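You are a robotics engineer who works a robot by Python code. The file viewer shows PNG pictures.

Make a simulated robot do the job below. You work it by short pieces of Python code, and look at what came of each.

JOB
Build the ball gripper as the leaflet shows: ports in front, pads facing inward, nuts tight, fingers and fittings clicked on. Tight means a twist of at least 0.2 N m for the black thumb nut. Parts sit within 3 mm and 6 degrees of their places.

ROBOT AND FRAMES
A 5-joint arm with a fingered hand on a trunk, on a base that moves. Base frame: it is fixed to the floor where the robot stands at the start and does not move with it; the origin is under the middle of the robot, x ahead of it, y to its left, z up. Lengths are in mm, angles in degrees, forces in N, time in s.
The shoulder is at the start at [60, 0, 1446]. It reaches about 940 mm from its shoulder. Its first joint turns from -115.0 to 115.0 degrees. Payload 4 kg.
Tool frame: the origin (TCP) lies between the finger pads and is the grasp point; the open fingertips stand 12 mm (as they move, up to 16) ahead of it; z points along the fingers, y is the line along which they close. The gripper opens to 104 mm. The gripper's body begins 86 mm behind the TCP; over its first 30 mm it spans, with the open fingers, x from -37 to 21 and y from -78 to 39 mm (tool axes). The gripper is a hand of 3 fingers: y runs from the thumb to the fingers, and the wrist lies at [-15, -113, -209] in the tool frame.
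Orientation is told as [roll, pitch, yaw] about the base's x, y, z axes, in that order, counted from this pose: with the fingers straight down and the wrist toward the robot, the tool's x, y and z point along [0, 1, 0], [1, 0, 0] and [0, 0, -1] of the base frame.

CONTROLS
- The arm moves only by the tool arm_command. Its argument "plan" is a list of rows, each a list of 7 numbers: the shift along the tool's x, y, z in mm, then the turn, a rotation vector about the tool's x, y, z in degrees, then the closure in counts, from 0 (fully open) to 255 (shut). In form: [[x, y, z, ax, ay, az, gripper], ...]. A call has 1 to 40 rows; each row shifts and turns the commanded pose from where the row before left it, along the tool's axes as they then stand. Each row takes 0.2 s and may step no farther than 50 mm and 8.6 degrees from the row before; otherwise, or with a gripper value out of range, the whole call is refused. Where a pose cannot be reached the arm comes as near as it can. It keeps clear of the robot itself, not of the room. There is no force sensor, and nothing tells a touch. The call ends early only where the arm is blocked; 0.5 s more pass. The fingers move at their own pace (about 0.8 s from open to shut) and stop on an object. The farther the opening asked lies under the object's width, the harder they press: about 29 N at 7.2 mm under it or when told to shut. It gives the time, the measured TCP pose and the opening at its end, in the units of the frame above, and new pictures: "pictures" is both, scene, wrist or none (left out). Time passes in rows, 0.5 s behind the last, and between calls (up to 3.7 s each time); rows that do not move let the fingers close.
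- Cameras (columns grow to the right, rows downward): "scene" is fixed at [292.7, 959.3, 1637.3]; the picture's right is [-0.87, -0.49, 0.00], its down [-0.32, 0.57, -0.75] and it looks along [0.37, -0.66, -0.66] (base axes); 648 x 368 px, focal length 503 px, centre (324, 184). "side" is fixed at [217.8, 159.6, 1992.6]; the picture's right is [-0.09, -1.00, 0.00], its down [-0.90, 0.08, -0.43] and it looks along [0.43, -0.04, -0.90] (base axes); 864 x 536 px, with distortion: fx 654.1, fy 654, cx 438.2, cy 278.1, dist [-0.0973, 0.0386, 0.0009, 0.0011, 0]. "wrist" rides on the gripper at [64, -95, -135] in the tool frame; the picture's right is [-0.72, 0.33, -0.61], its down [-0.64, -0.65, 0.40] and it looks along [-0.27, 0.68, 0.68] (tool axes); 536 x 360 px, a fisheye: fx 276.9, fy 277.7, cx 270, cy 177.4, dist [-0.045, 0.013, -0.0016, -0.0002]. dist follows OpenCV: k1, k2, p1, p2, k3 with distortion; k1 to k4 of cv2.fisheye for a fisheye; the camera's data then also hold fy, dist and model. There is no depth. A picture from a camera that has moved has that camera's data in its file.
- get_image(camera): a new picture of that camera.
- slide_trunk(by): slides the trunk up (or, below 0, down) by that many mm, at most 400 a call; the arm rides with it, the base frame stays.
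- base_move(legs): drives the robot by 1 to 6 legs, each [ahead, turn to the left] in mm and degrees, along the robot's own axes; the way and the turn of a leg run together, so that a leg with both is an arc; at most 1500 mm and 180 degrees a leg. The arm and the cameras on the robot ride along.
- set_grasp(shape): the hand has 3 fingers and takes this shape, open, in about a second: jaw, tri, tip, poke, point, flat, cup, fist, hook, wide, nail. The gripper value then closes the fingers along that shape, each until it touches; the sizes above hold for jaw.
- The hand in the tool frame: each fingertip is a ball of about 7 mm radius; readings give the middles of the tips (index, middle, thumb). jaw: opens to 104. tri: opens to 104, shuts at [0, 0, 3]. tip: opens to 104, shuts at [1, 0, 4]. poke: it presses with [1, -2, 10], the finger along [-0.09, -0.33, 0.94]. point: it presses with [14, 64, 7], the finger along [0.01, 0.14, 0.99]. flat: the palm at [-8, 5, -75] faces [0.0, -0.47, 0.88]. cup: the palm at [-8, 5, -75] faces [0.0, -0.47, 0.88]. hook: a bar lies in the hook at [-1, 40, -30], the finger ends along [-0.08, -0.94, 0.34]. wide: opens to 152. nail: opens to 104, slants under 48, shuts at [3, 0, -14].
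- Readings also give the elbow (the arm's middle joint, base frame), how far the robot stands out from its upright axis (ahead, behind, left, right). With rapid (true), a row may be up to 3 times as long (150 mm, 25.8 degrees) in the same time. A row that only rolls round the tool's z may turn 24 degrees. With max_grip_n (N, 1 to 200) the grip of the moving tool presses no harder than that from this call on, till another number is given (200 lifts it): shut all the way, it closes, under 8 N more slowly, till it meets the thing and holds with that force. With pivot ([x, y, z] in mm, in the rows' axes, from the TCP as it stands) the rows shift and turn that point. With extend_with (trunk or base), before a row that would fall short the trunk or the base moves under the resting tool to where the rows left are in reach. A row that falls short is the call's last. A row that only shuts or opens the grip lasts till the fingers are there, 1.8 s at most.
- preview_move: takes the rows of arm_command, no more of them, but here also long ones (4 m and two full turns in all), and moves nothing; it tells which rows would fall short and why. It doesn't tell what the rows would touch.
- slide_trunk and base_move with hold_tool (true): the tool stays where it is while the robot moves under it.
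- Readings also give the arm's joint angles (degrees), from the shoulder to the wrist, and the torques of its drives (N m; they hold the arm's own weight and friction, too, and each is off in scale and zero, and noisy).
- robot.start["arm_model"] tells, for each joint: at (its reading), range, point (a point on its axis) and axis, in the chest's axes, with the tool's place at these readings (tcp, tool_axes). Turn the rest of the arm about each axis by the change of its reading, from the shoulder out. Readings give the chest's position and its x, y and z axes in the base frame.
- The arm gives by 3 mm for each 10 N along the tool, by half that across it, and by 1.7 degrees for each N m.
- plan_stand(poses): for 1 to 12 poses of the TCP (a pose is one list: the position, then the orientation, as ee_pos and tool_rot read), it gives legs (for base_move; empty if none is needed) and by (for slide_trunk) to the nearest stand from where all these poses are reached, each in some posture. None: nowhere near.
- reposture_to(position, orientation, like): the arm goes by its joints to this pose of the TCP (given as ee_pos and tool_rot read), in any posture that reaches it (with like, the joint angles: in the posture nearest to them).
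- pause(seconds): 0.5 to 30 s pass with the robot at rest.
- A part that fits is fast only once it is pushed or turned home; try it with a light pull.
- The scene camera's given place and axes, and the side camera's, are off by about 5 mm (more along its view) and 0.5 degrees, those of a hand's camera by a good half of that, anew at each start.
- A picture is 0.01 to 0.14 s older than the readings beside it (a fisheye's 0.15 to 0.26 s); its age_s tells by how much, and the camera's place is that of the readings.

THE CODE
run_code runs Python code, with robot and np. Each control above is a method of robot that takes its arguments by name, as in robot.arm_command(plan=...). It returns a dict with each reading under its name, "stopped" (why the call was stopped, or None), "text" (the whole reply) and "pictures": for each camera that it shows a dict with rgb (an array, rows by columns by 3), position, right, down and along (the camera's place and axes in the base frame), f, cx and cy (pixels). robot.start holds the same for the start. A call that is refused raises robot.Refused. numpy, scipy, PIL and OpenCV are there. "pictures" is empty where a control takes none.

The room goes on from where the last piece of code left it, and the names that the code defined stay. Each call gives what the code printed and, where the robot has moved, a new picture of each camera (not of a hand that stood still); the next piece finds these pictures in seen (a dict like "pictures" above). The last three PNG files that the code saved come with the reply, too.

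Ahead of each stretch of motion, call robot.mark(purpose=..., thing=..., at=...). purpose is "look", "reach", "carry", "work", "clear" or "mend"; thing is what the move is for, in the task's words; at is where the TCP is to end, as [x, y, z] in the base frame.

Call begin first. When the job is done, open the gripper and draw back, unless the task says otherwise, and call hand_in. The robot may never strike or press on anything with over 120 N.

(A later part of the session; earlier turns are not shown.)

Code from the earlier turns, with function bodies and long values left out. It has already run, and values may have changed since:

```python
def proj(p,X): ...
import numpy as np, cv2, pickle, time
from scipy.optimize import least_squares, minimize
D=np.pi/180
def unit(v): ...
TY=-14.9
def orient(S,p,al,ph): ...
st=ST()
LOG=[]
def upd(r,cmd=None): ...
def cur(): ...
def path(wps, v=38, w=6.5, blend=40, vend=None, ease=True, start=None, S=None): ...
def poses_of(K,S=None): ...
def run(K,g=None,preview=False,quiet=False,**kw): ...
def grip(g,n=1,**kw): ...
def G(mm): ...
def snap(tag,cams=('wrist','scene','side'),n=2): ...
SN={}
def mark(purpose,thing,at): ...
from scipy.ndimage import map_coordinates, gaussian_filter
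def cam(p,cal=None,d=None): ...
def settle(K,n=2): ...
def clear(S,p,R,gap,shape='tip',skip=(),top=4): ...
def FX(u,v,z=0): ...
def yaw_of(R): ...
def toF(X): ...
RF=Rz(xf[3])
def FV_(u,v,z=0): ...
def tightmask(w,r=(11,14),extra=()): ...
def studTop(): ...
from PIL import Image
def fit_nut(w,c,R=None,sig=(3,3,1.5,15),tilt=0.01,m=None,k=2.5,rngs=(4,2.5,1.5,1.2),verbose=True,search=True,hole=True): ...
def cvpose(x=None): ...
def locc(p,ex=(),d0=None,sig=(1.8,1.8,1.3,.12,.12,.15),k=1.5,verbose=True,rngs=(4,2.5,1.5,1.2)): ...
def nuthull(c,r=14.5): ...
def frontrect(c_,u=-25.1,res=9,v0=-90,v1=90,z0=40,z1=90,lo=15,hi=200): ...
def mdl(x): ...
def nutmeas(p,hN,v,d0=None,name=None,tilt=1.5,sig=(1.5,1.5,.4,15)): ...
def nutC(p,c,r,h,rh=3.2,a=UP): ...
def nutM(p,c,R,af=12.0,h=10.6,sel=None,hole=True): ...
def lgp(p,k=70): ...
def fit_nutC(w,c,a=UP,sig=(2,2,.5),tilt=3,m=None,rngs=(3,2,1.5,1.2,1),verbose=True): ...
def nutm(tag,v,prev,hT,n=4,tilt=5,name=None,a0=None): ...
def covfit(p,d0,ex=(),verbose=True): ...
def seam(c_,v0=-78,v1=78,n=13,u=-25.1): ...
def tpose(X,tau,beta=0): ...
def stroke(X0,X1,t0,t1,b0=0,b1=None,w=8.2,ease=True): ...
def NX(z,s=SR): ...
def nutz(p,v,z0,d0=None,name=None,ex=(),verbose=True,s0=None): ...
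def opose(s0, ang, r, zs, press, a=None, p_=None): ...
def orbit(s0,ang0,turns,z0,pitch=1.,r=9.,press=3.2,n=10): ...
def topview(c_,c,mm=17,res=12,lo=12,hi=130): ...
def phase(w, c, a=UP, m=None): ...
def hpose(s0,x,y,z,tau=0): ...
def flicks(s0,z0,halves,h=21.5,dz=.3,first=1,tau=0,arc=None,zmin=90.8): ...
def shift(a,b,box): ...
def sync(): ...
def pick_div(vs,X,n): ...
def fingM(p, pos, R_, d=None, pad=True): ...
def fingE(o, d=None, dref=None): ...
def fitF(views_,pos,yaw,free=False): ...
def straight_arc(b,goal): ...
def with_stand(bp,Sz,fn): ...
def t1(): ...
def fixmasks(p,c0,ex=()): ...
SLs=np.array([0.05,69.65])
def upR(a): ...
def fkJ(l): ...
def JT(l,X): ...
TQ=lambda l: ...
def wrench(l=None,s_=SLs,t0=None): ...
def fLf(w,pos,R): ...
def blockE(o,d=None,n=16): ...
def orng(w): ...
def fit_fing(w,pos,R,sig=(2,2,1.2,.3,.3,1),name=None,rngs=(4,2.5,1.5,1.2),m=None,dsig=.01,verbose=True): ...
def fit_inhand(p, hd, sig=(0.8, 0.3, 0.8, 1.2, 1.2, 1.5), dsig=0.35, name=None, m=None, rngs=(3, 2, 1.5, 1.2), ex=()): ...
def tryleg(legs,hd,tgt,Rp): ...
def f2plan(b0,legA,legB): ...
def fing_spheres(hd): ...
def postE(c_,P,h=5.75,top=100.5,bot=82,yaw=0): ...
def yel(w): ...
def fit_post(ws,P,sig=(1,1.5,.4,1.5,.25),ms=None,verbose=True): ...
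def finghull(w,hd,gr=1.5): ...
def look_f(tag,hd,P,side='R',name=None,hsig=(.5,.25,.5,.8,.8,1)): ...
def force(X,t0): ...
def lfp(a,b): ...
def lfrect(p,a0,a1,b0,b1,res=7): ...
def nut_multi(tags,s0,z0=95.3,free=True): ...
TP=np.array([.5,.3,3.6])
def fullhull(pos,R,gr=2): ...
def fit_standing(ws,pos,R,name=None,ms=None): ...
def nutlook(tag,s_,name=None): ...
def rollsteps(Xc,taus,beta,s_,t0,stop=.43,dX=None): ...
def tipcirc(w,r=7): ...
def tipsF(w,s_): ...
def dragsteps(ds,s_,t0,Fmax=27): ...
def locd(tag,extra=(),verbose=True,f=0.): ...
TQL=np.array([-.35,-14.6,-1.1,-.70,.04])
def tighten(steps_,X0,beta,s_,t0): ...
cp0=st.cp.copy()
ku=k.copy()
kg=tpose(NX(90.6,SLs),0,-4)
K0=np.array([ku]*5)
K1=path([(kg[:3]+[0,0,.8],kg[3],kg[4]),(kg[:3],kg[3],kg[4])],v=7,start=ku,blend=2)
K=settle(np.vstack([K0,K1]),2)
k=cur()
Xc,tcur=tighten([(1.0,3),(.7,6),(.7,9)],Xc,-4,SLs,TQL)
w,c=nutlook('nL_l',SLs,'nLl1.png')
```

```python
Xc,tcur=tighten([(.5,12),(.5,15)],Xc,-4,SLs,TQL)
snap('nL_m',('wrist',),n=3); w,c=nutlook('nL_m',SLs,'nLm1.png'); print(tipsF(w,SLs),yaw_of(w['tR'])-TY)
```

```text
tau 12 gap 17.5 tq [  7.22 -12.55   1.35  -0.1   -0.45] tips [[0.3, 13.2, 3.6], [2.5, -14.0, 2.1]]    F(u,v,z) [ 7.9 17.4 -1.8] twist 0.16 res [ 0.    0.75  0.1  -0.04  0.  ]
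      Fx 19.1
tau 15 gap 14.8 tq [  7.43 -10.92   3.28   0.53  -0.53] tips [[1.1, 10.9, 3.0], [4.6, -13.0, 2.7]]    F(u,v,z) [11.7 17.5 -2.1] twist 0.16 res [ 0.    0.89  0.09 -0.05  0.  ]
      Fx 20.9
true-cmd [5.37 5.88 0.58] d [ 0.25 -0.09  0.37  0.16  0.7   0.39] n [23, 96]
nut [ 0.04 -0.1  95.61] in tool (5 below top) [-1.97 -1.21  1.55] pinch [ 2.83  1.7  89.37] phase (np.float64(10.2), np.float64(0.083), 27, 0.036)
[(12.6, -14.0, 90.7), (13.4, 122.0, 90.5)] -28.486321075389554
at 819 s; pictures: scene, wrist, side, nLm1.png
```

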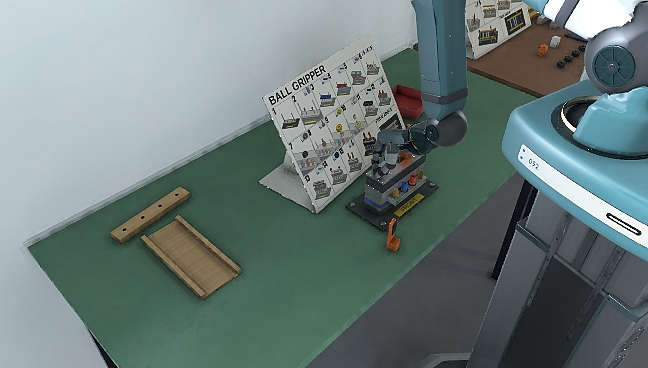

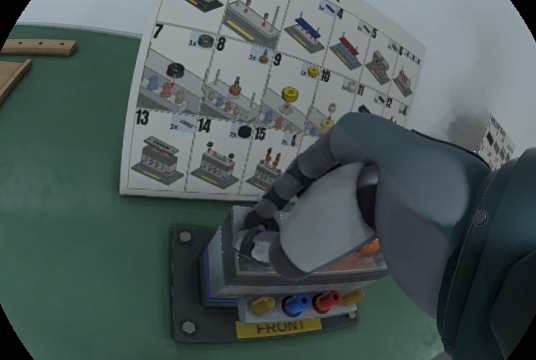

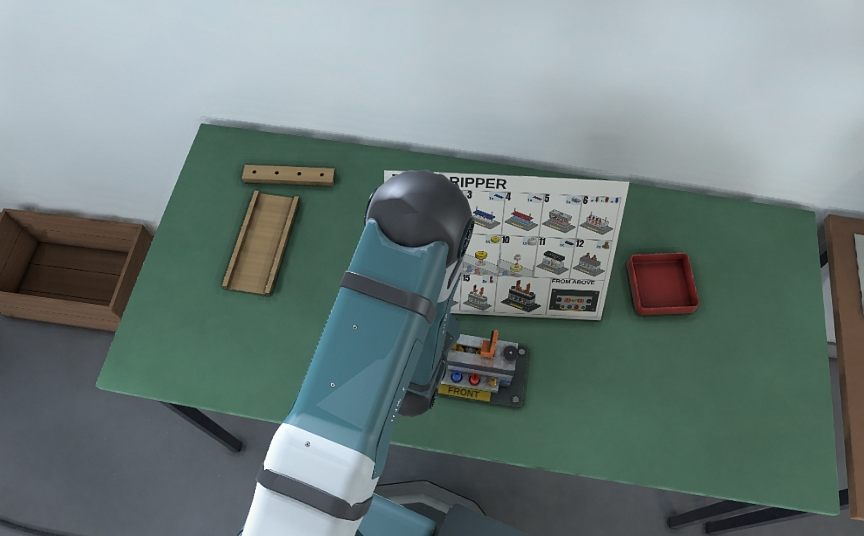

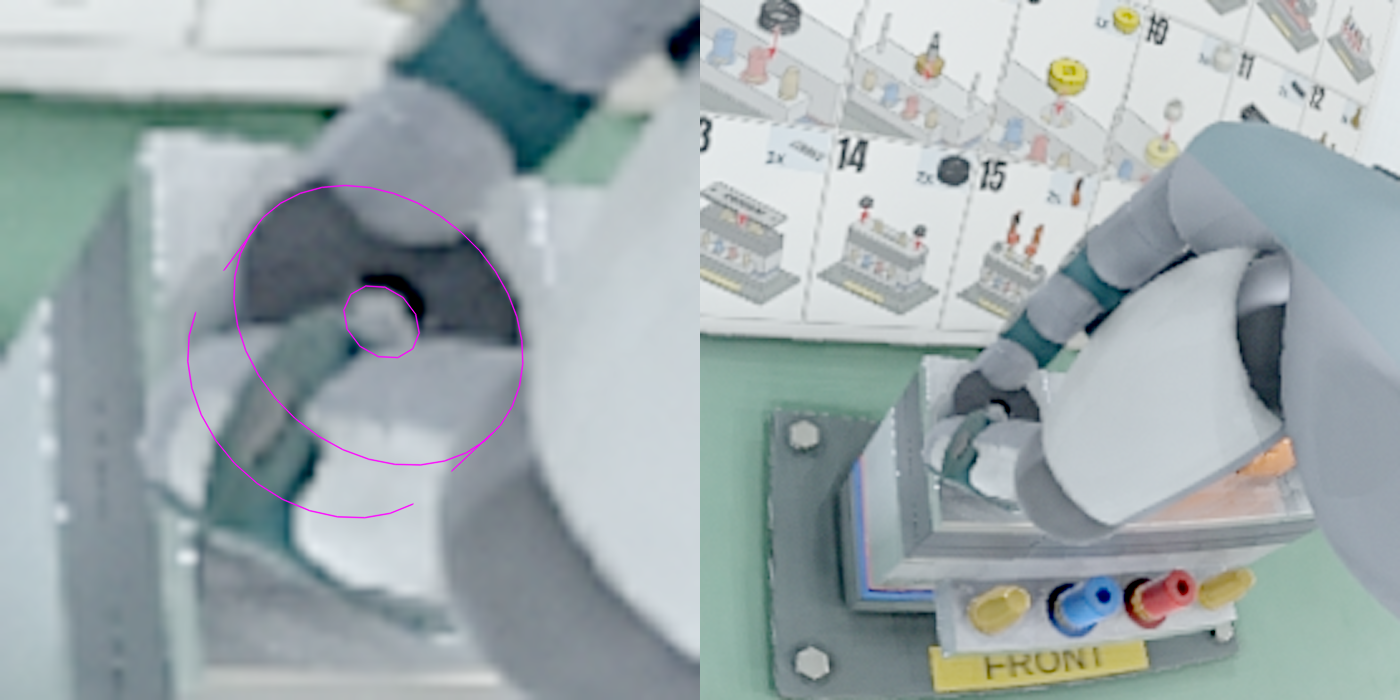

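```python
sync()
dragsteps([2.5,2.2],SLs,TQL,Fmax=36)
snap('nL_n',('wrist',),n=3); w,c=nutlook('nL_n',SLs,'nLn1.png'); print(tipsF(w,SLs),yaw_of(w['tR'])-TY)
```

```text
gap 14.4 tq [  9.39 -10.89   3.97   0.59  -0.66] tips [[2.4, 12.3, 2.8], [4.6, -13.0, 2.7]]    F(u,v,z) [14.2 21.9 -3.7] twist 0.19 res [ 0.    0.9   0.09 -0.05  0.  ]
      Fx 26.1
gap 14.3 tq [ 11.87 -10.33   4.63   1.07  -0.8 ] tips [[2.2, 10.7, 2.9], [5.1, -13.0, 2.1]]    F(u,v,z) [16.5 27.5 -2.1] twist 0.29 res [ 0.    0.29  0.03 -0.02  0.  ]
      Fx 32.1
re-anchored [ 0.64  0.56 -0.21]
true-cmd [6.62 8.59 0.75] d [0.98 0.78 0.54 0.3  0.59 0.35] n [20, 96]
nut [ 0.13  0.08 95.53] in tool (5 below top) [-0.92 -1.3   1.88] pinch [ 2.48  0.86 89.33] phase (np.float64(7.0), np.float64(0.19), 34, 0.053)
[(12.5, -13.0, 91.1), (13.1, 124.0, 91.2)] -28.937092918004844
at 820 s; pictures: scene, wrist, side, nLn1.png
```

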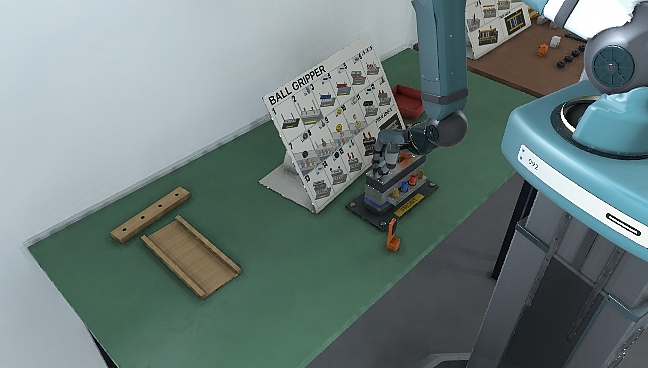

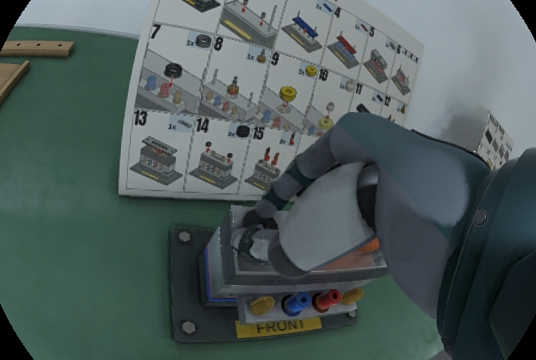

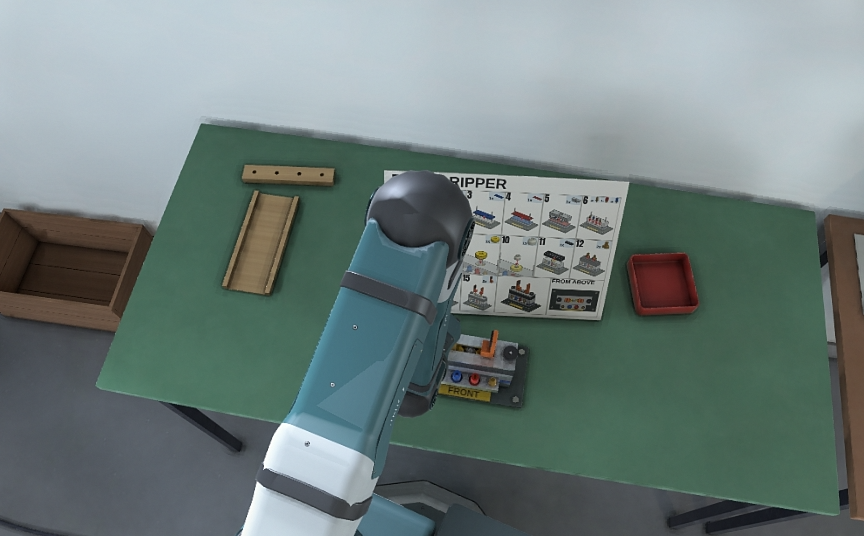

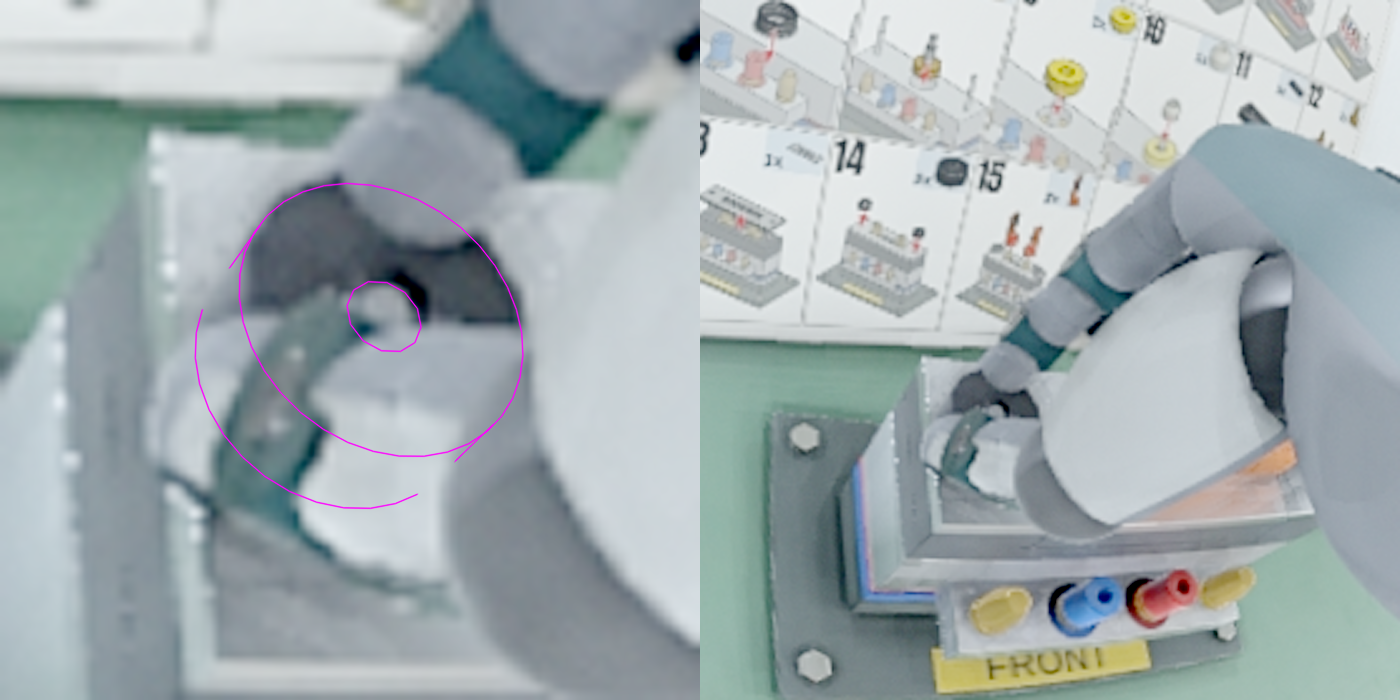

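```python
dragsteps([2.4,2.2],SLs,TQL,Fmax=44)
snap('nL_o',('wrist',),n=3); w,c=nutlook('nL_o',SLs,'nLo1.png'); print(tipsF(w,SLs),yaw_of(w['tR'])-TY)
```

```text
gap 14.0 tq [  6.03 -13.36   1.4   -0.41  -0.4 ] tips [[1.0, 11.7, 2.7], [10.4, -14.2, 1.9]]    F(u,v,z) [ 8.4 14.7 -4.5] twist 0.03 res [ 0.    0.77  0.07 -0.04  0.  ]
      Fx 17.0
gap 14.0 tq [  6.28 -13.38   1.52  -0.13  -0.33] tips [[1.0, 11.7, 2.7], [10.4, -14.2, 1.9]]    F(u,v,z) [ 8.6 14.9 -3. ] twist 0.19 res [ 0.    0.1   0.01 -0.    0.  ]
      Fx 17.3
true-cmd [3.89 4.1  0.44] d [0.68 0.44 0.03 0.23 0.29 0.28] n [18, 100]
nut [ 0.25  0.01 95.91] in tool (5 below top) [ 8.73 -1.1   3.82] pinch [-2.47 -7.67 89.03] phase (np.float64(9.6), np.float64(0.179), 62, 0.119)
[(15.1, -61.0, 90.8), (13.1, 144.0, 92.4)] -30.221803016374025
at 821 s; pictures: scene, wrist, side, nLo1.png
```

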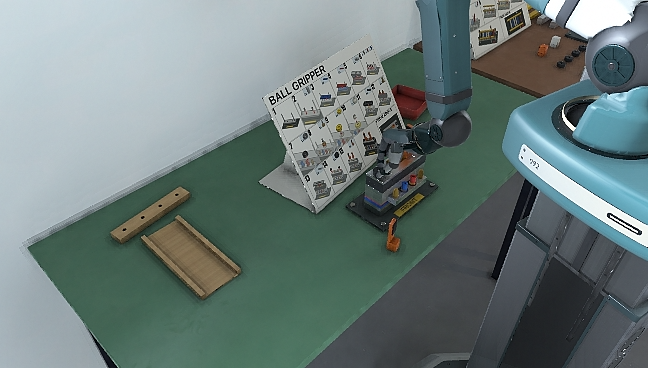

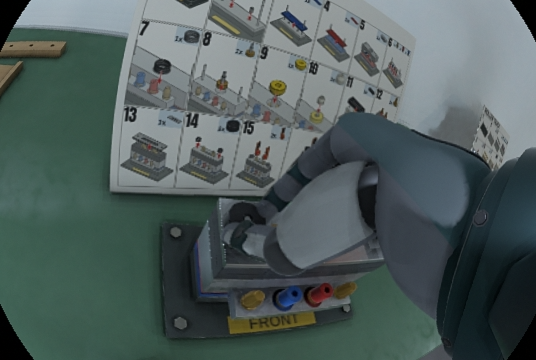

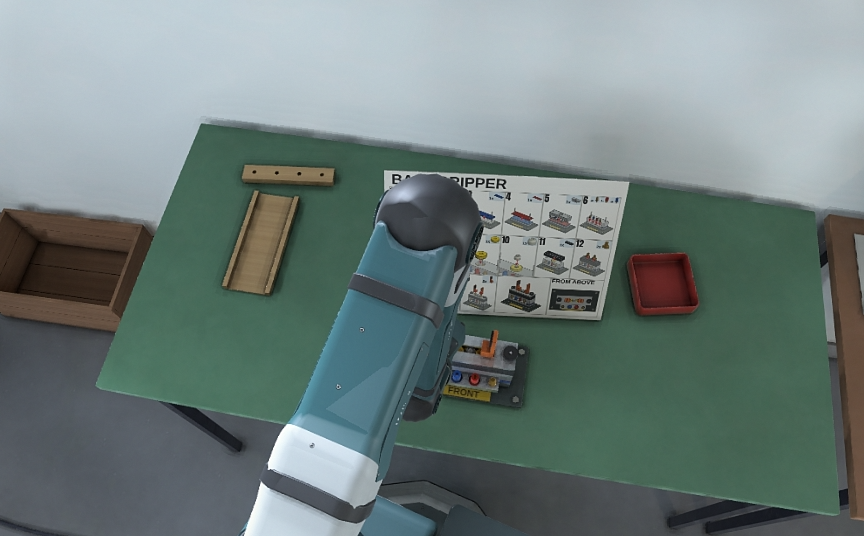

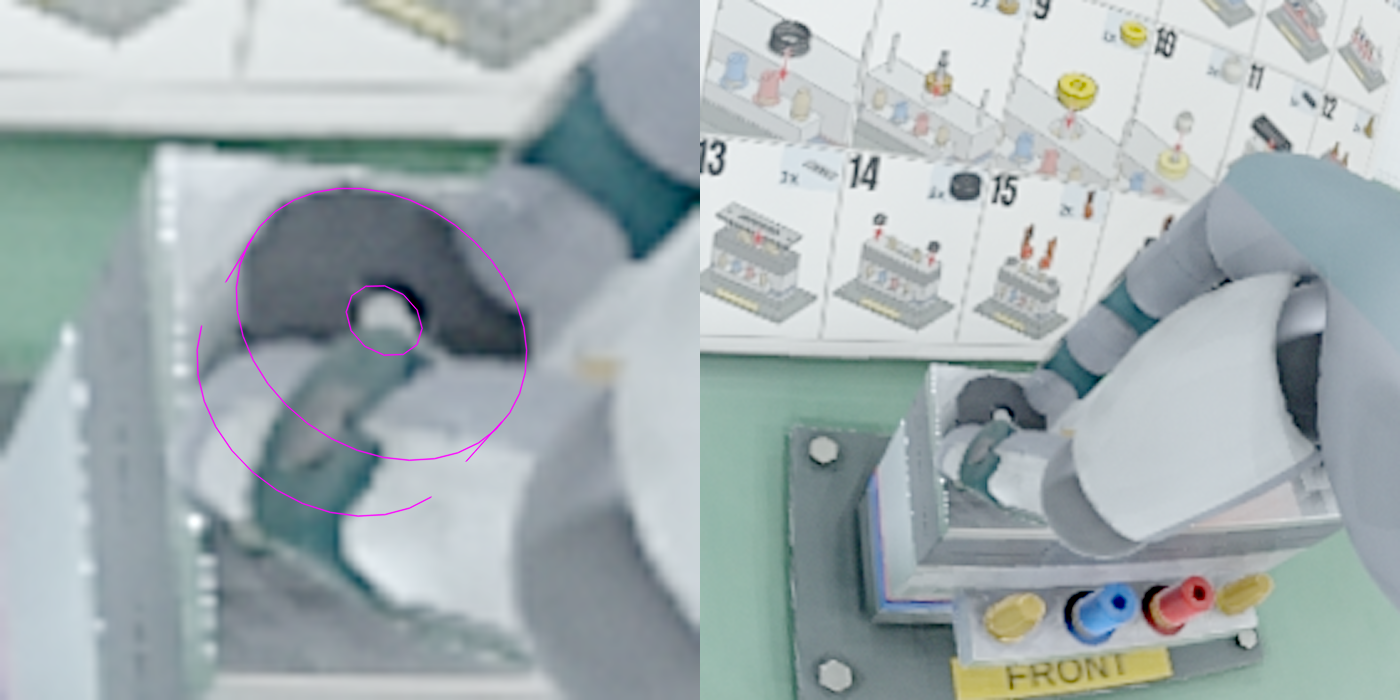

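```python
sync(); k=cur(); Xn=k[:3]+orient(st.S,k[:3],k[3],k[4])[0]@TP; print(toF(Xn))
ex_=st.cR[:,0].copy(); ex_[2]=0; ex_=unit(ex_)
BIAS=np.array([.6,1.0,1.3]); Xg=NX(90.2,SLs)+FV_(0,4.5,0); kg=tpose(Xg,-5,-4)
K0=np.array([k+np.r_[ex_*s_,0,0] for s_ in(2,6,10)])
K1=stroke(Xn+ex_*10+[0,0,1.5],Xg+[0,0,.8],15,-5,-4,w=7)
K=settle(np.vstack([K0,K1,[kg]]),2)
print([clear(st.S,p_,R_,37,'tip',('table','stack'),2)[0] for p_,R_ in poses_of(K)])
mark('mend','black thumb nut',kg[:3])
r=run(K,g=[G(38)]*(len(K)-3)+[G(34)]*3); wrench(s_=SLs,t0=TQL); sync()
snap('nL_p',('wrist',),n=4); w,c=nutlook('nL_p',SLs,'nLp1.png'); print(tipsF(w,SLs),yaw_of(w['tR'])-TY)
```

```text
[-6.29 57.85 88.59]
[[(3.2, 'nutL', 'index'), (5.3, 'postL', 'index')], [(1.2, 'nutL', 'index'), (8.9, 'postL', 'index')], [(1.0, 'nutL', 'index'), (12.8, 'postL', 'index')], [(1.3, 'nutL', 'index'), (16.0, 'postL', 'index')], [(2.3, 'nutL', 'index'), (20.1, 'postL', 'index')], [(3.1, 'nutL', 'index'), (24.2, 'postL', 'index')], [(3.8, 'nutL', 'index'), (27.5, 'postL', 'index')], [(4.2, 'nutL', 'index'), (30.8, 'postL', 'index')], [(4.4, 'nutL', 'index'), (32.4, 'postL', 'index')], [(4.4, 'nutL', 'index'), (32.4, 'postL', 'index')], [(4.4, 'nutL', 'index'), (32.4, 'postL', 'index')], [(4.4, 'nutL', 'index'), (32.4, 'postL', 'index')]]
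t 824.2 stop=None p [609.2 142.2 925.9] uvz [552.15 294.06 925.9 ] err(uvz) [ 1.09 -0.01 -0.48] erot [ 0.1  -0.   -0.02] gap 32.5
   al,ph,psi,off [ 41.25  -7.25 -22.7   -0.16] S [ 149.47  339.2  1366.3 ] head 61.6 q [ 84.5  64.1 129.1 -54.4  -7.3] tq [ -0.4  -14.69  -0.17  -0.6    0.02] tips [[-0.4, 24.2, 4.3], [-9.3, -4.3, -47.2], [0.4, -25.3, 3.3]]
   F(u,v,z) [ 2.  -0.3 -2.5] twist -0.03 res [-0.  0.  0. -0. -0.]
true-cmd [0.86 0.65 2.26] d [-0.05  0.7   2.75  0.13  0.26 -0.05] n [50, 91]
nut [ 0.68  0.77 95.42] in tool (5 below top) [-2.79  0.82  4.66] pinch [ 0.24  4.16 91.16] phase (np.float64(15.9), np.float64(0.014), 64, 0.172)
[(24.2, 5.0, 92.1), (25.8, 169.0, 89.8)] -2.1537981216469664
at 824 s; pictures: scene, wrist, side, nLp1.png
```

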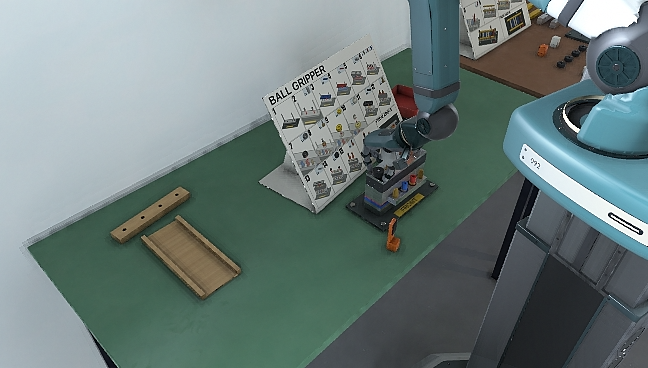

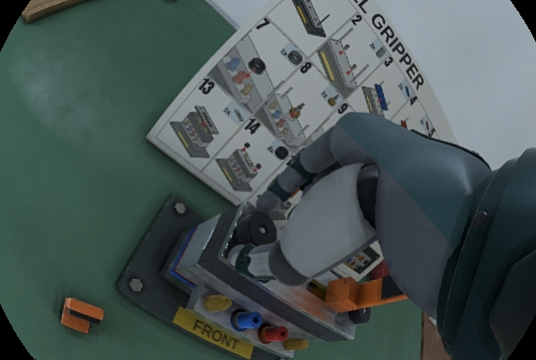

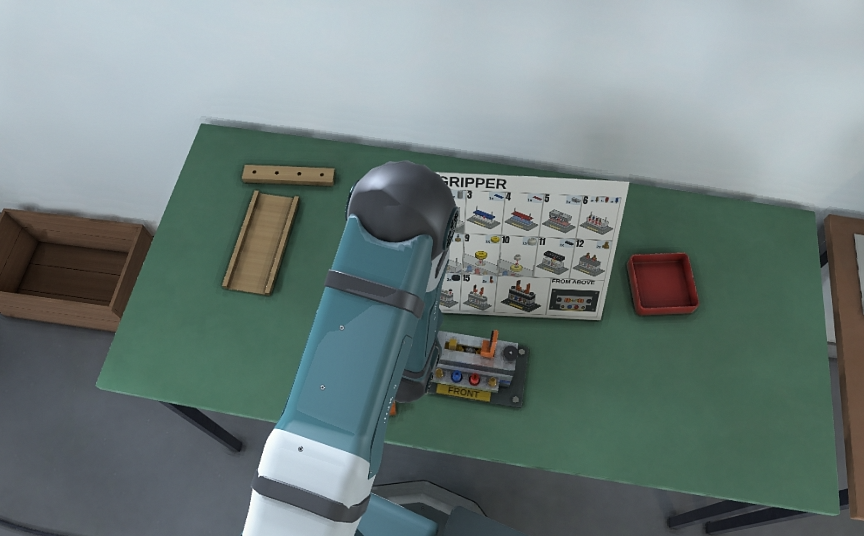

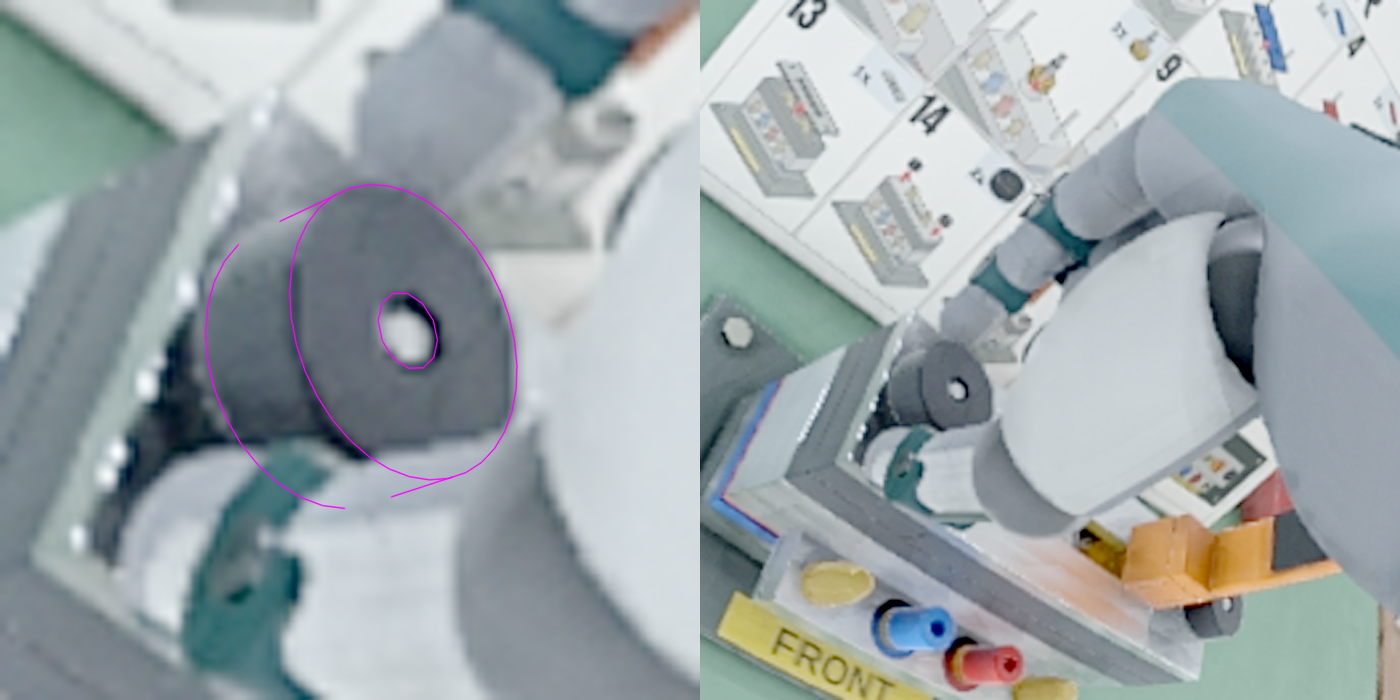

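```python
def toprect(w,c,res=18,h=15):
    U,V=np.meshgrid(np.linspace(h,-h,2*h*res),np.linspace(h,-h,2*h*res),indexing='ij')
    P=c+np.c_[U.ravel(),V.ravel(),np.zeros(U.size)]@RF.T; q=proj(w,P).reshape(*U.shape,2).astype(np.float32)
    im=cv2.remap(np.asarray(w['rgb'],np.float32),q[...,0],q[...,1],cv2.INTER_CUBIC)
    return np.ascontiguousarray((np.clip(np.log(np.maximum(im,1)/15)/np.log(110/15),0,1)*255).astype(np.uint8))
def phase2(w,c,m):
    q=lgp(w); I=gaussian_filter(q['rgb'].mean(2),.4); best=[]
    for ph in np.arange(0,30,1.):
        a=(ph+30*np.arange(13))*D; V=np.c_[np.cos(a),np.sin(a),0*a]; t=np.linspace(.08,.92,7)[:,None]
        P=np.vstack([V[i]*(1-t)+V[i+1]*t for i in range(12)]); N=np.repeat([unit(V[i]+V[i+1]) for i in range(12)],7,0)
        def sc(x):
            C=c+RF@np.r_[x[:2],0]; X=C+(P*x[2])@RF.T; n=N@RF.T*.3
            q1,q2,q0=proj(w,X+n),proj(w,X-n),proj(w,X); ok=m[q0[:,1].astype(int),q0[:,0].astype(int)]==0
            g_=np.abs(map_coordinates(I,q1.T[::-1],order=3,prefilter=False)-map_coordinates(I,q2.T[::-1],order=3,prefilter=False))
            return -np.sqrt(g_[ok0]+.5).mean()+.02*(x[0]**2+x[1]**2)
        q0=proj(w,c+(P*12.4)@RF.T); ok0=m[q0[:,1].astype(int),q0[:,0].astype(int)]==0
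        s=minimize(sc,[0,0,12.45],method='Nelder-Mead',options=dict(xatol=.02,fatol=1e-4,initial_simplex=np.array([[0,0,12.45],[.25,0,12.45],[0,.25,12.45],[0,0,12.2]]))); best.append(-s.fun)
    best=np.array(best); z=(best*np.exp(1j*np.arange(30)*12*D)).sum(); return round(np.angle(z)/D/12%30,1),round(abs(z)/15,3)
ims=[]
for t in('nL_g','nL_j','nL_o','nL_p'):
    w=cam(SN[t]['wrist']); m=tightmask(w,r=(6,14)); c,_=fit_nutC(w,FX(*SLs,95.3),sig=(.5,.5,.5),tilt=.1,m=m,verbose=False)
    ims.append(toprect(w,c,13)); print(t,phase2(w,c,tightmask(w,r=(9,19))))
Image.fromarray(np.hstack(ims)).save('nLp2.png')
```

```text
nL_g (np.float64(13.8), np.float64(0.059))
nL_j (np.float64(20.8), np.float64(0.046))
nL_o (np.float64(8.9), np.float64(0.1))
nL_p (np.float64(13.4), np.float64(0.007))
at 824 s; pictures: nLp2.png
```

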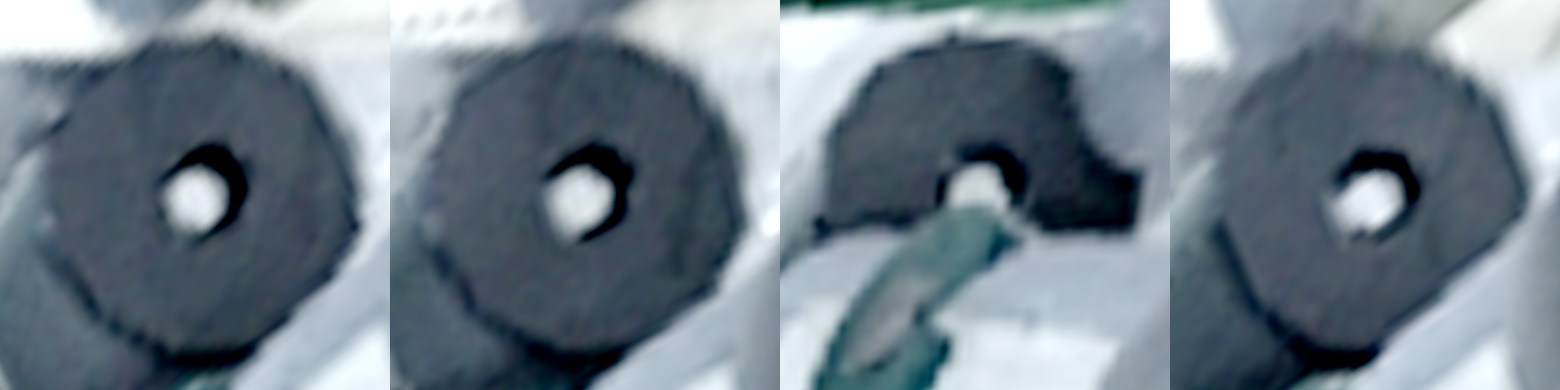

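```python
k=cur(); k[:3]+=FV_(.3,1.4,-1.1)
mark('work','black thumb nut',k[:3])
r=run(np.array([k]),g=[G(28)],quiet=True,max_grip_n=200); print(st.gap,st.tips.tolist(),st.tq)
r=grip(255); wrench(s_=SLs,t0=TQL); sync()
k=cur(); Xc=k[:3]+orient(st.S,k[:3],k[3],k[4])[0]@TP; print(toF(Xc))
Xc,tcur=tighten([(2.5,-3.5)],Xc,-4,SLs,TQL)
snap('nL_q',('wrist',),n=3); w,c=nutlook('nL_q',SLs,'nLq1.png'); print(tipsF(w,SLs),yaw_of(w['tR'])-TY)
```

```text
27.0 [[1.0, 17.0, 3.1], [-8.2, -2.3, -48.9], [-0.2, -16.5, 2.2]] [ -0.59 -12.99   0.64   0.02   0.16  -0.1    0.05]
t 825.9 stop=None p [610.  143.5 926.6] uvz [552.59 295.53 926.6 ] err(uvz) [1.23 0.05 1.32] erot [ 0.21 -0.09 -0.22] gap 18.9
   al,ph,psi,off [ 41.32  -7.07 -22.71   0.1 ] S [ 149.24  339.66 1366.38] head 61.6 q [ 84.3  64.1 129.  -54.4  -7.1] tq [  0.75 -12.8    0.28  -0.49  -0.17] tips [[0.7, 11.8, 3.5], [-7.6, -2.9, -55.3], [3.0, -10.5, 0.7]]
   F(u,v,z) [ 2.5  2.7 -1.1] twist -0.12 res [ 0.    1.31  0.28 -0.08  0.  ]
[-0.25 74.56 87.8 ]
tau -3.5 gap 13.7 tq [  4.29 -14.31  -0.73  -0.67  -0.43] tips [[5.0, 10.5, 3.0], [5.8, -8.6, 0.3]]    F(u,v,z) [ 2.3 11.4 -0.7] twist -0.06 res [ 0.    0.27  0.06 -0.02  0.  ]
      Fx 11.5
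true-cmd [1.15 3.38 1.8 ] d [0.44 0.62 1.98 0.13 0.59 0.44] n [57, 92]
nut [ 0.11 -0.01 95.58] in tool (5 below top) [-5.38  0.2   2.97] pinch [ 0.65  5.8  89.59] phase (np.float64(21.6), np.float64(0.508), 13, 0.086)
[(14.7, 41.0, 90.6), (14.3, 124.0, 92.0)] -3.657517527825066
at 827 s; pictures: scene, wrist, side, nLq1.png
```

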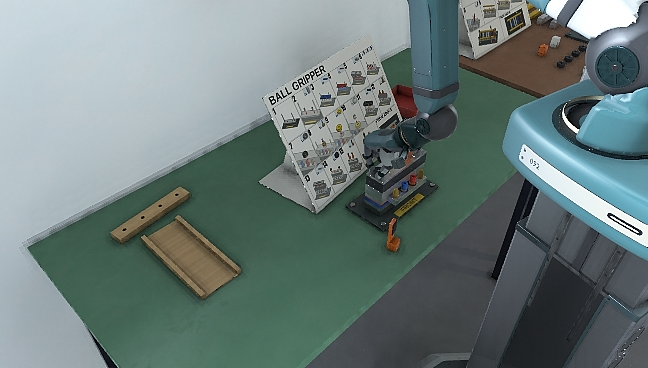

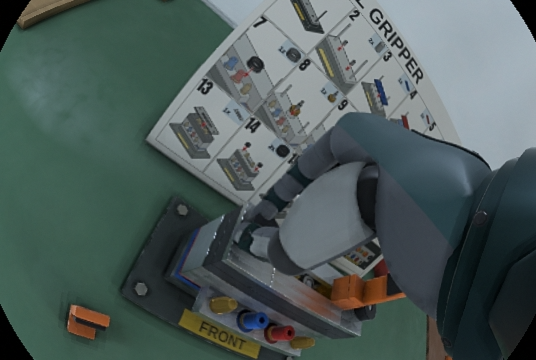

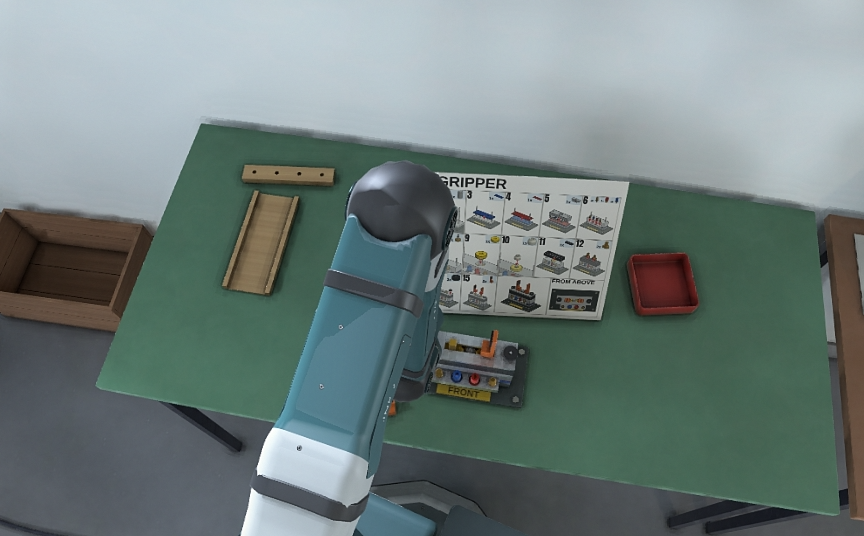

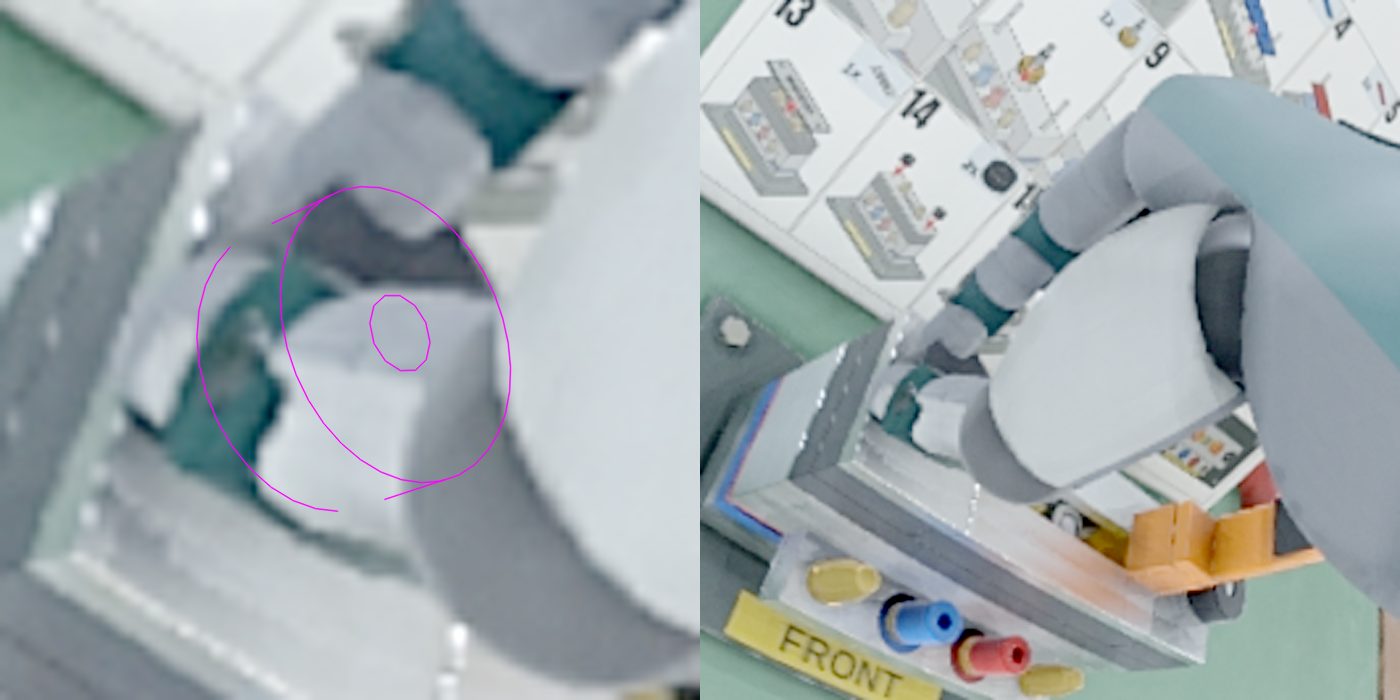

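```python
def tighten(steps_,X0,beta,s_,t0,Fmax=42):
    X=X0.copy(); Fp=-99
    for d,t in steps_:
        kk=tpose(X,t,beta); e_=orient(st.S,kk[:3],kk[3],kk[4])[0][:,0]; e_[2]=0; e_=unit(e_); X=X-e_*d
        r=run(np.array([tpose(X,t,beta)]),quiet=True); l=LOG[-1]
        print('tau',t,'gap',st.gap,'tq',TQ(l),'tips',st.tips[[0,2]].tolist(),end=' '); x=wrench(s_=s_,t0=t0); Fx=(RF@x[:3])@e_; print('      Fx %.1f'%Fx)
        if r['stopped'] or Fx>Fmax or Fx<Fp-4 or x[3]>.52 or st.tips[0,0]>9 or abs(st.tips[2,0])>10 or st.tips[:,2][[0,2]].min()<-2.5: break
        Fp=Fx
    return X,t
Xc,tcur=tighten([(2.8,0),(2.8,4),(2.6,8)],Xc,-4,SLs,TQL)
snap('nL_r',('wrist',),n=3); w,c=nutlook('nL_r',SLs,'nLr1.png'); print(tipsF(w,SLs),yaw_of(w['tR'])-TY)
```

```text
tau 0 gap 8.6 tq [ 11.04 -12.69   3.58   0.55  -1.03] tips [[3.6, 4.4, 0.9], [8.5, 1.1, -2.5]]    F(u,v,z) [13.4 26.7 -4.9] twist -0.06 res [-0.   -0.22 -0.05  0.01 -0.  ]
      Fx 28.5
tau 4 gap 7.4 tq [ 17.71 -11.41   4.91   0.8   -1.47] tips [[3.3, 2.4, -0.3], [8.5, 1.1, -2.5]]    F(u,v,z) [18.7 42.2 -6.2] twist 0.09 res [ 0.    0.47  0.09 -0.03  0.  ]
      Fx 45.6
true-cmd [ 5.64 10.45 -0.3 ] d [ 0.34  0.42  2.11 -0.45  0.82  1.8 ] n [47, 110]
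nut [ 0.34  0.13 95.62] in tool (5 below top) [-7.19 -1.4  -0.1 ] pinch [ 3.95  7.39 87.49] phase (np.float64(29.4), np.float64(2.708), 3, 0.0)
[(11.4, 56.0, 91.7), (15.9, 68.0, 94.1)] -12.843053882757646
at 828 s; pictures: scene, wrist, side, nLr1.png
```

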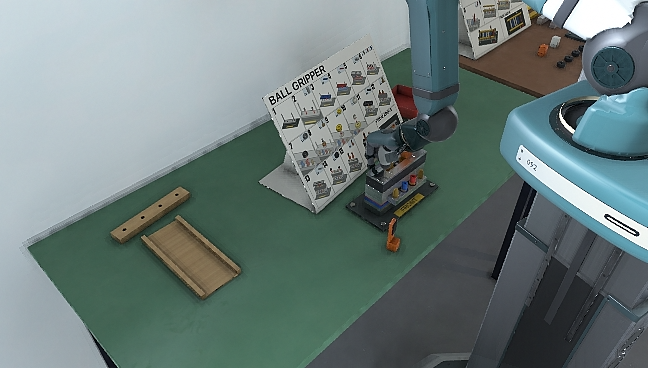

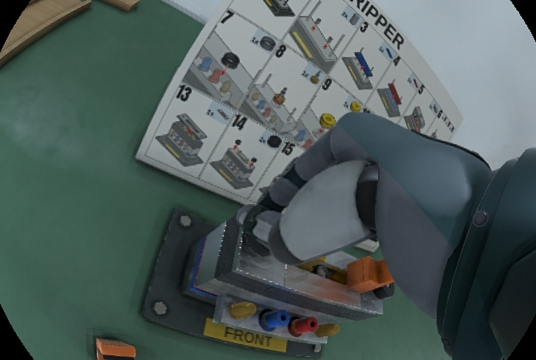

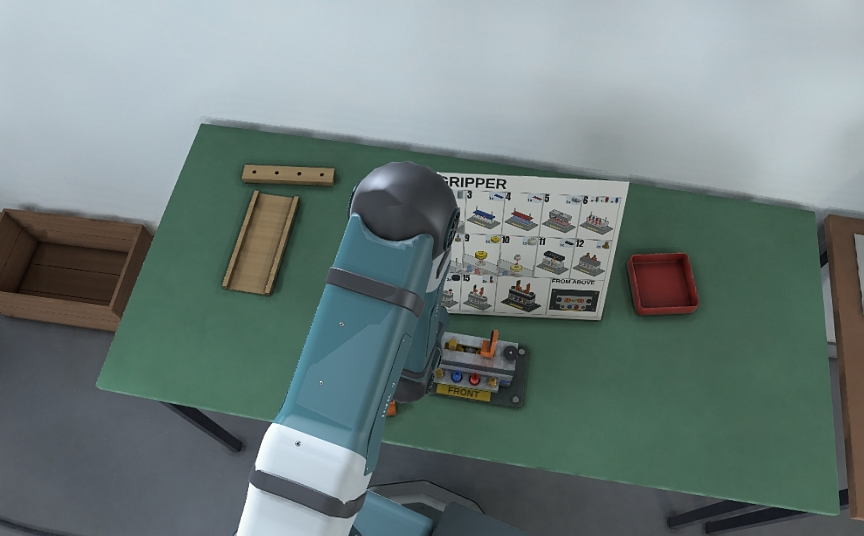

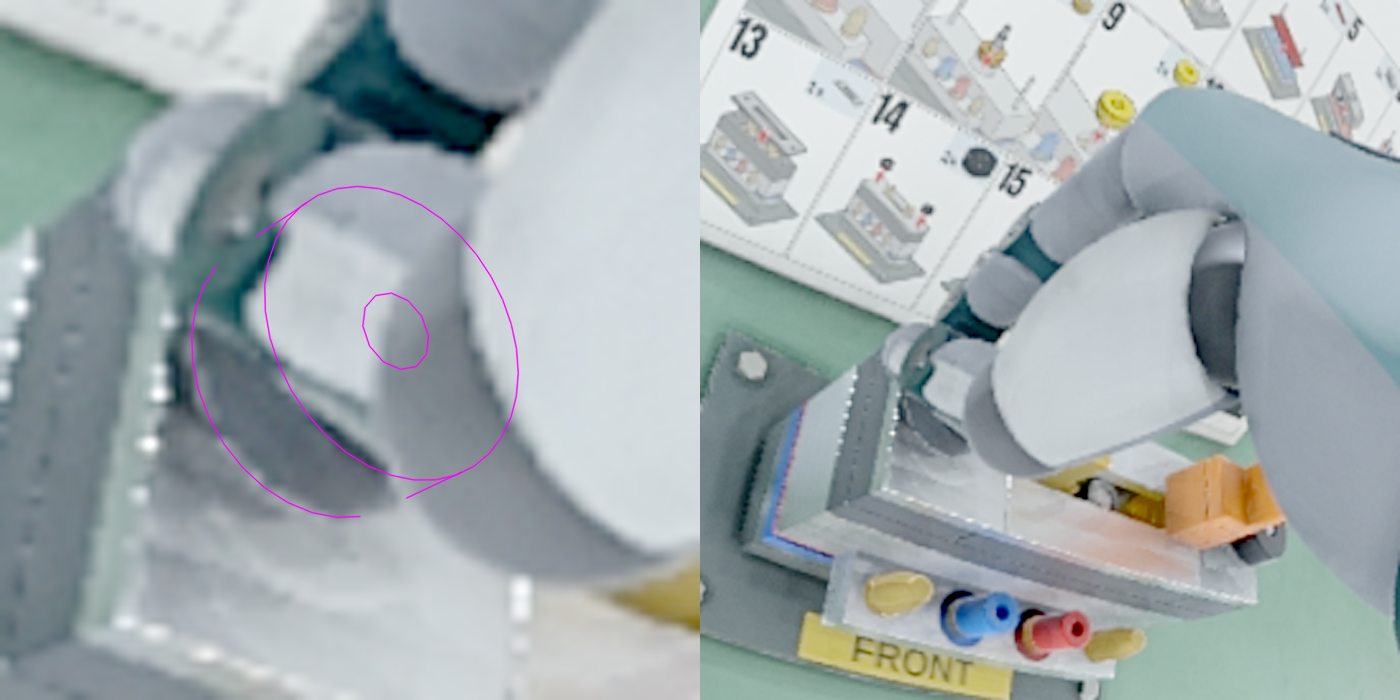

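```python
cp0=st.cp.copy(); sync(); print(toF(cp0),toF(st.cp))
def pushsteps(ds,ang,s_,t0,Tmax=.42):
    e_=RF@np.array([np.cos(ang*D),np.sin(ang*D),0]); Fp=None
    for d in ds:
        k=cur(); k[:3]+=e_*d
        r=run(np.array([k]),quiet=True); l=LOG[-1]
        print('gap',st.gap,'tq',TQ(l),'tips',st.tips[[0,2]].tolist(),end=' '); x=wrench(s_=s_,t0=t0); F=np.hypot(*x[:2]); print('      |F| %.1f dir %.0f'%(F,np.degrees(np.arctan2(x[1],x[0]))),'TCP',toF(st.p).round(1)); sync()
        if r['stopped'] or x[3]>Tmax or F>62 or (Fp is not None and F<Fp-8): break
        Fp=F
pushsteps([3,3],-28,SLs,TQL)
snap('nL_s',('wrist',),n=3); w,c=nutlook('nL_s',SLs,'nLs1.png'); print(tipsF(w,SLs),yaw_of(w['tR'])-TY)
```

```text
[-2.31 66.02 91.33] [-2.31 66.02 91.33]
gap 7.0 tq [ 18.95 -12.3    3.16   0.53  -1.61] tips [[2.5, 2.3, 0.7], [9.9, -0.2, -2.4]]    F(u,v,z) [15.9 45.6 -3.3] twist 0.06 res [-0.   -0.07 -0.01  0.   -0.  ]
      |F| 48.3 dir 71 TCP [ 4.1 75.4 88.5]
gap 6.7 tq [ 20.58 -13.4    1.53  -0.07  -1.71] tips [[3.6, 0.2, -0.4], [9.7, -1.6, -0.9]]    F(u,v,z) [13.5 49.8 -3.3] twist 0.22 res [ 0.    0.15  0.03 -0.01  0.  ]
      |F| 51.7 dir 75 TCP [ 7.6 74.7 87.8]
true-cmd [ 2.37 12.62 -1.25] d [-1.87  1.68  2.26  0.22  0.28  0.04] n [45, 88]
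nut [ 0.34 -0.01 95.8 ] in tool (5 below top) [-7.17 -3.15 -1.45] pinch [ 6.01  6.77 86.55] phase (np.float64(12.5), np.float64(6.357), 1, 0.0)
[(11.5, 56.0, 90.7), (17.0, 69.0, 91.6)] -14.868210440429033
at 829 s; pictures: scene, wrist, side, nLs1.png
```

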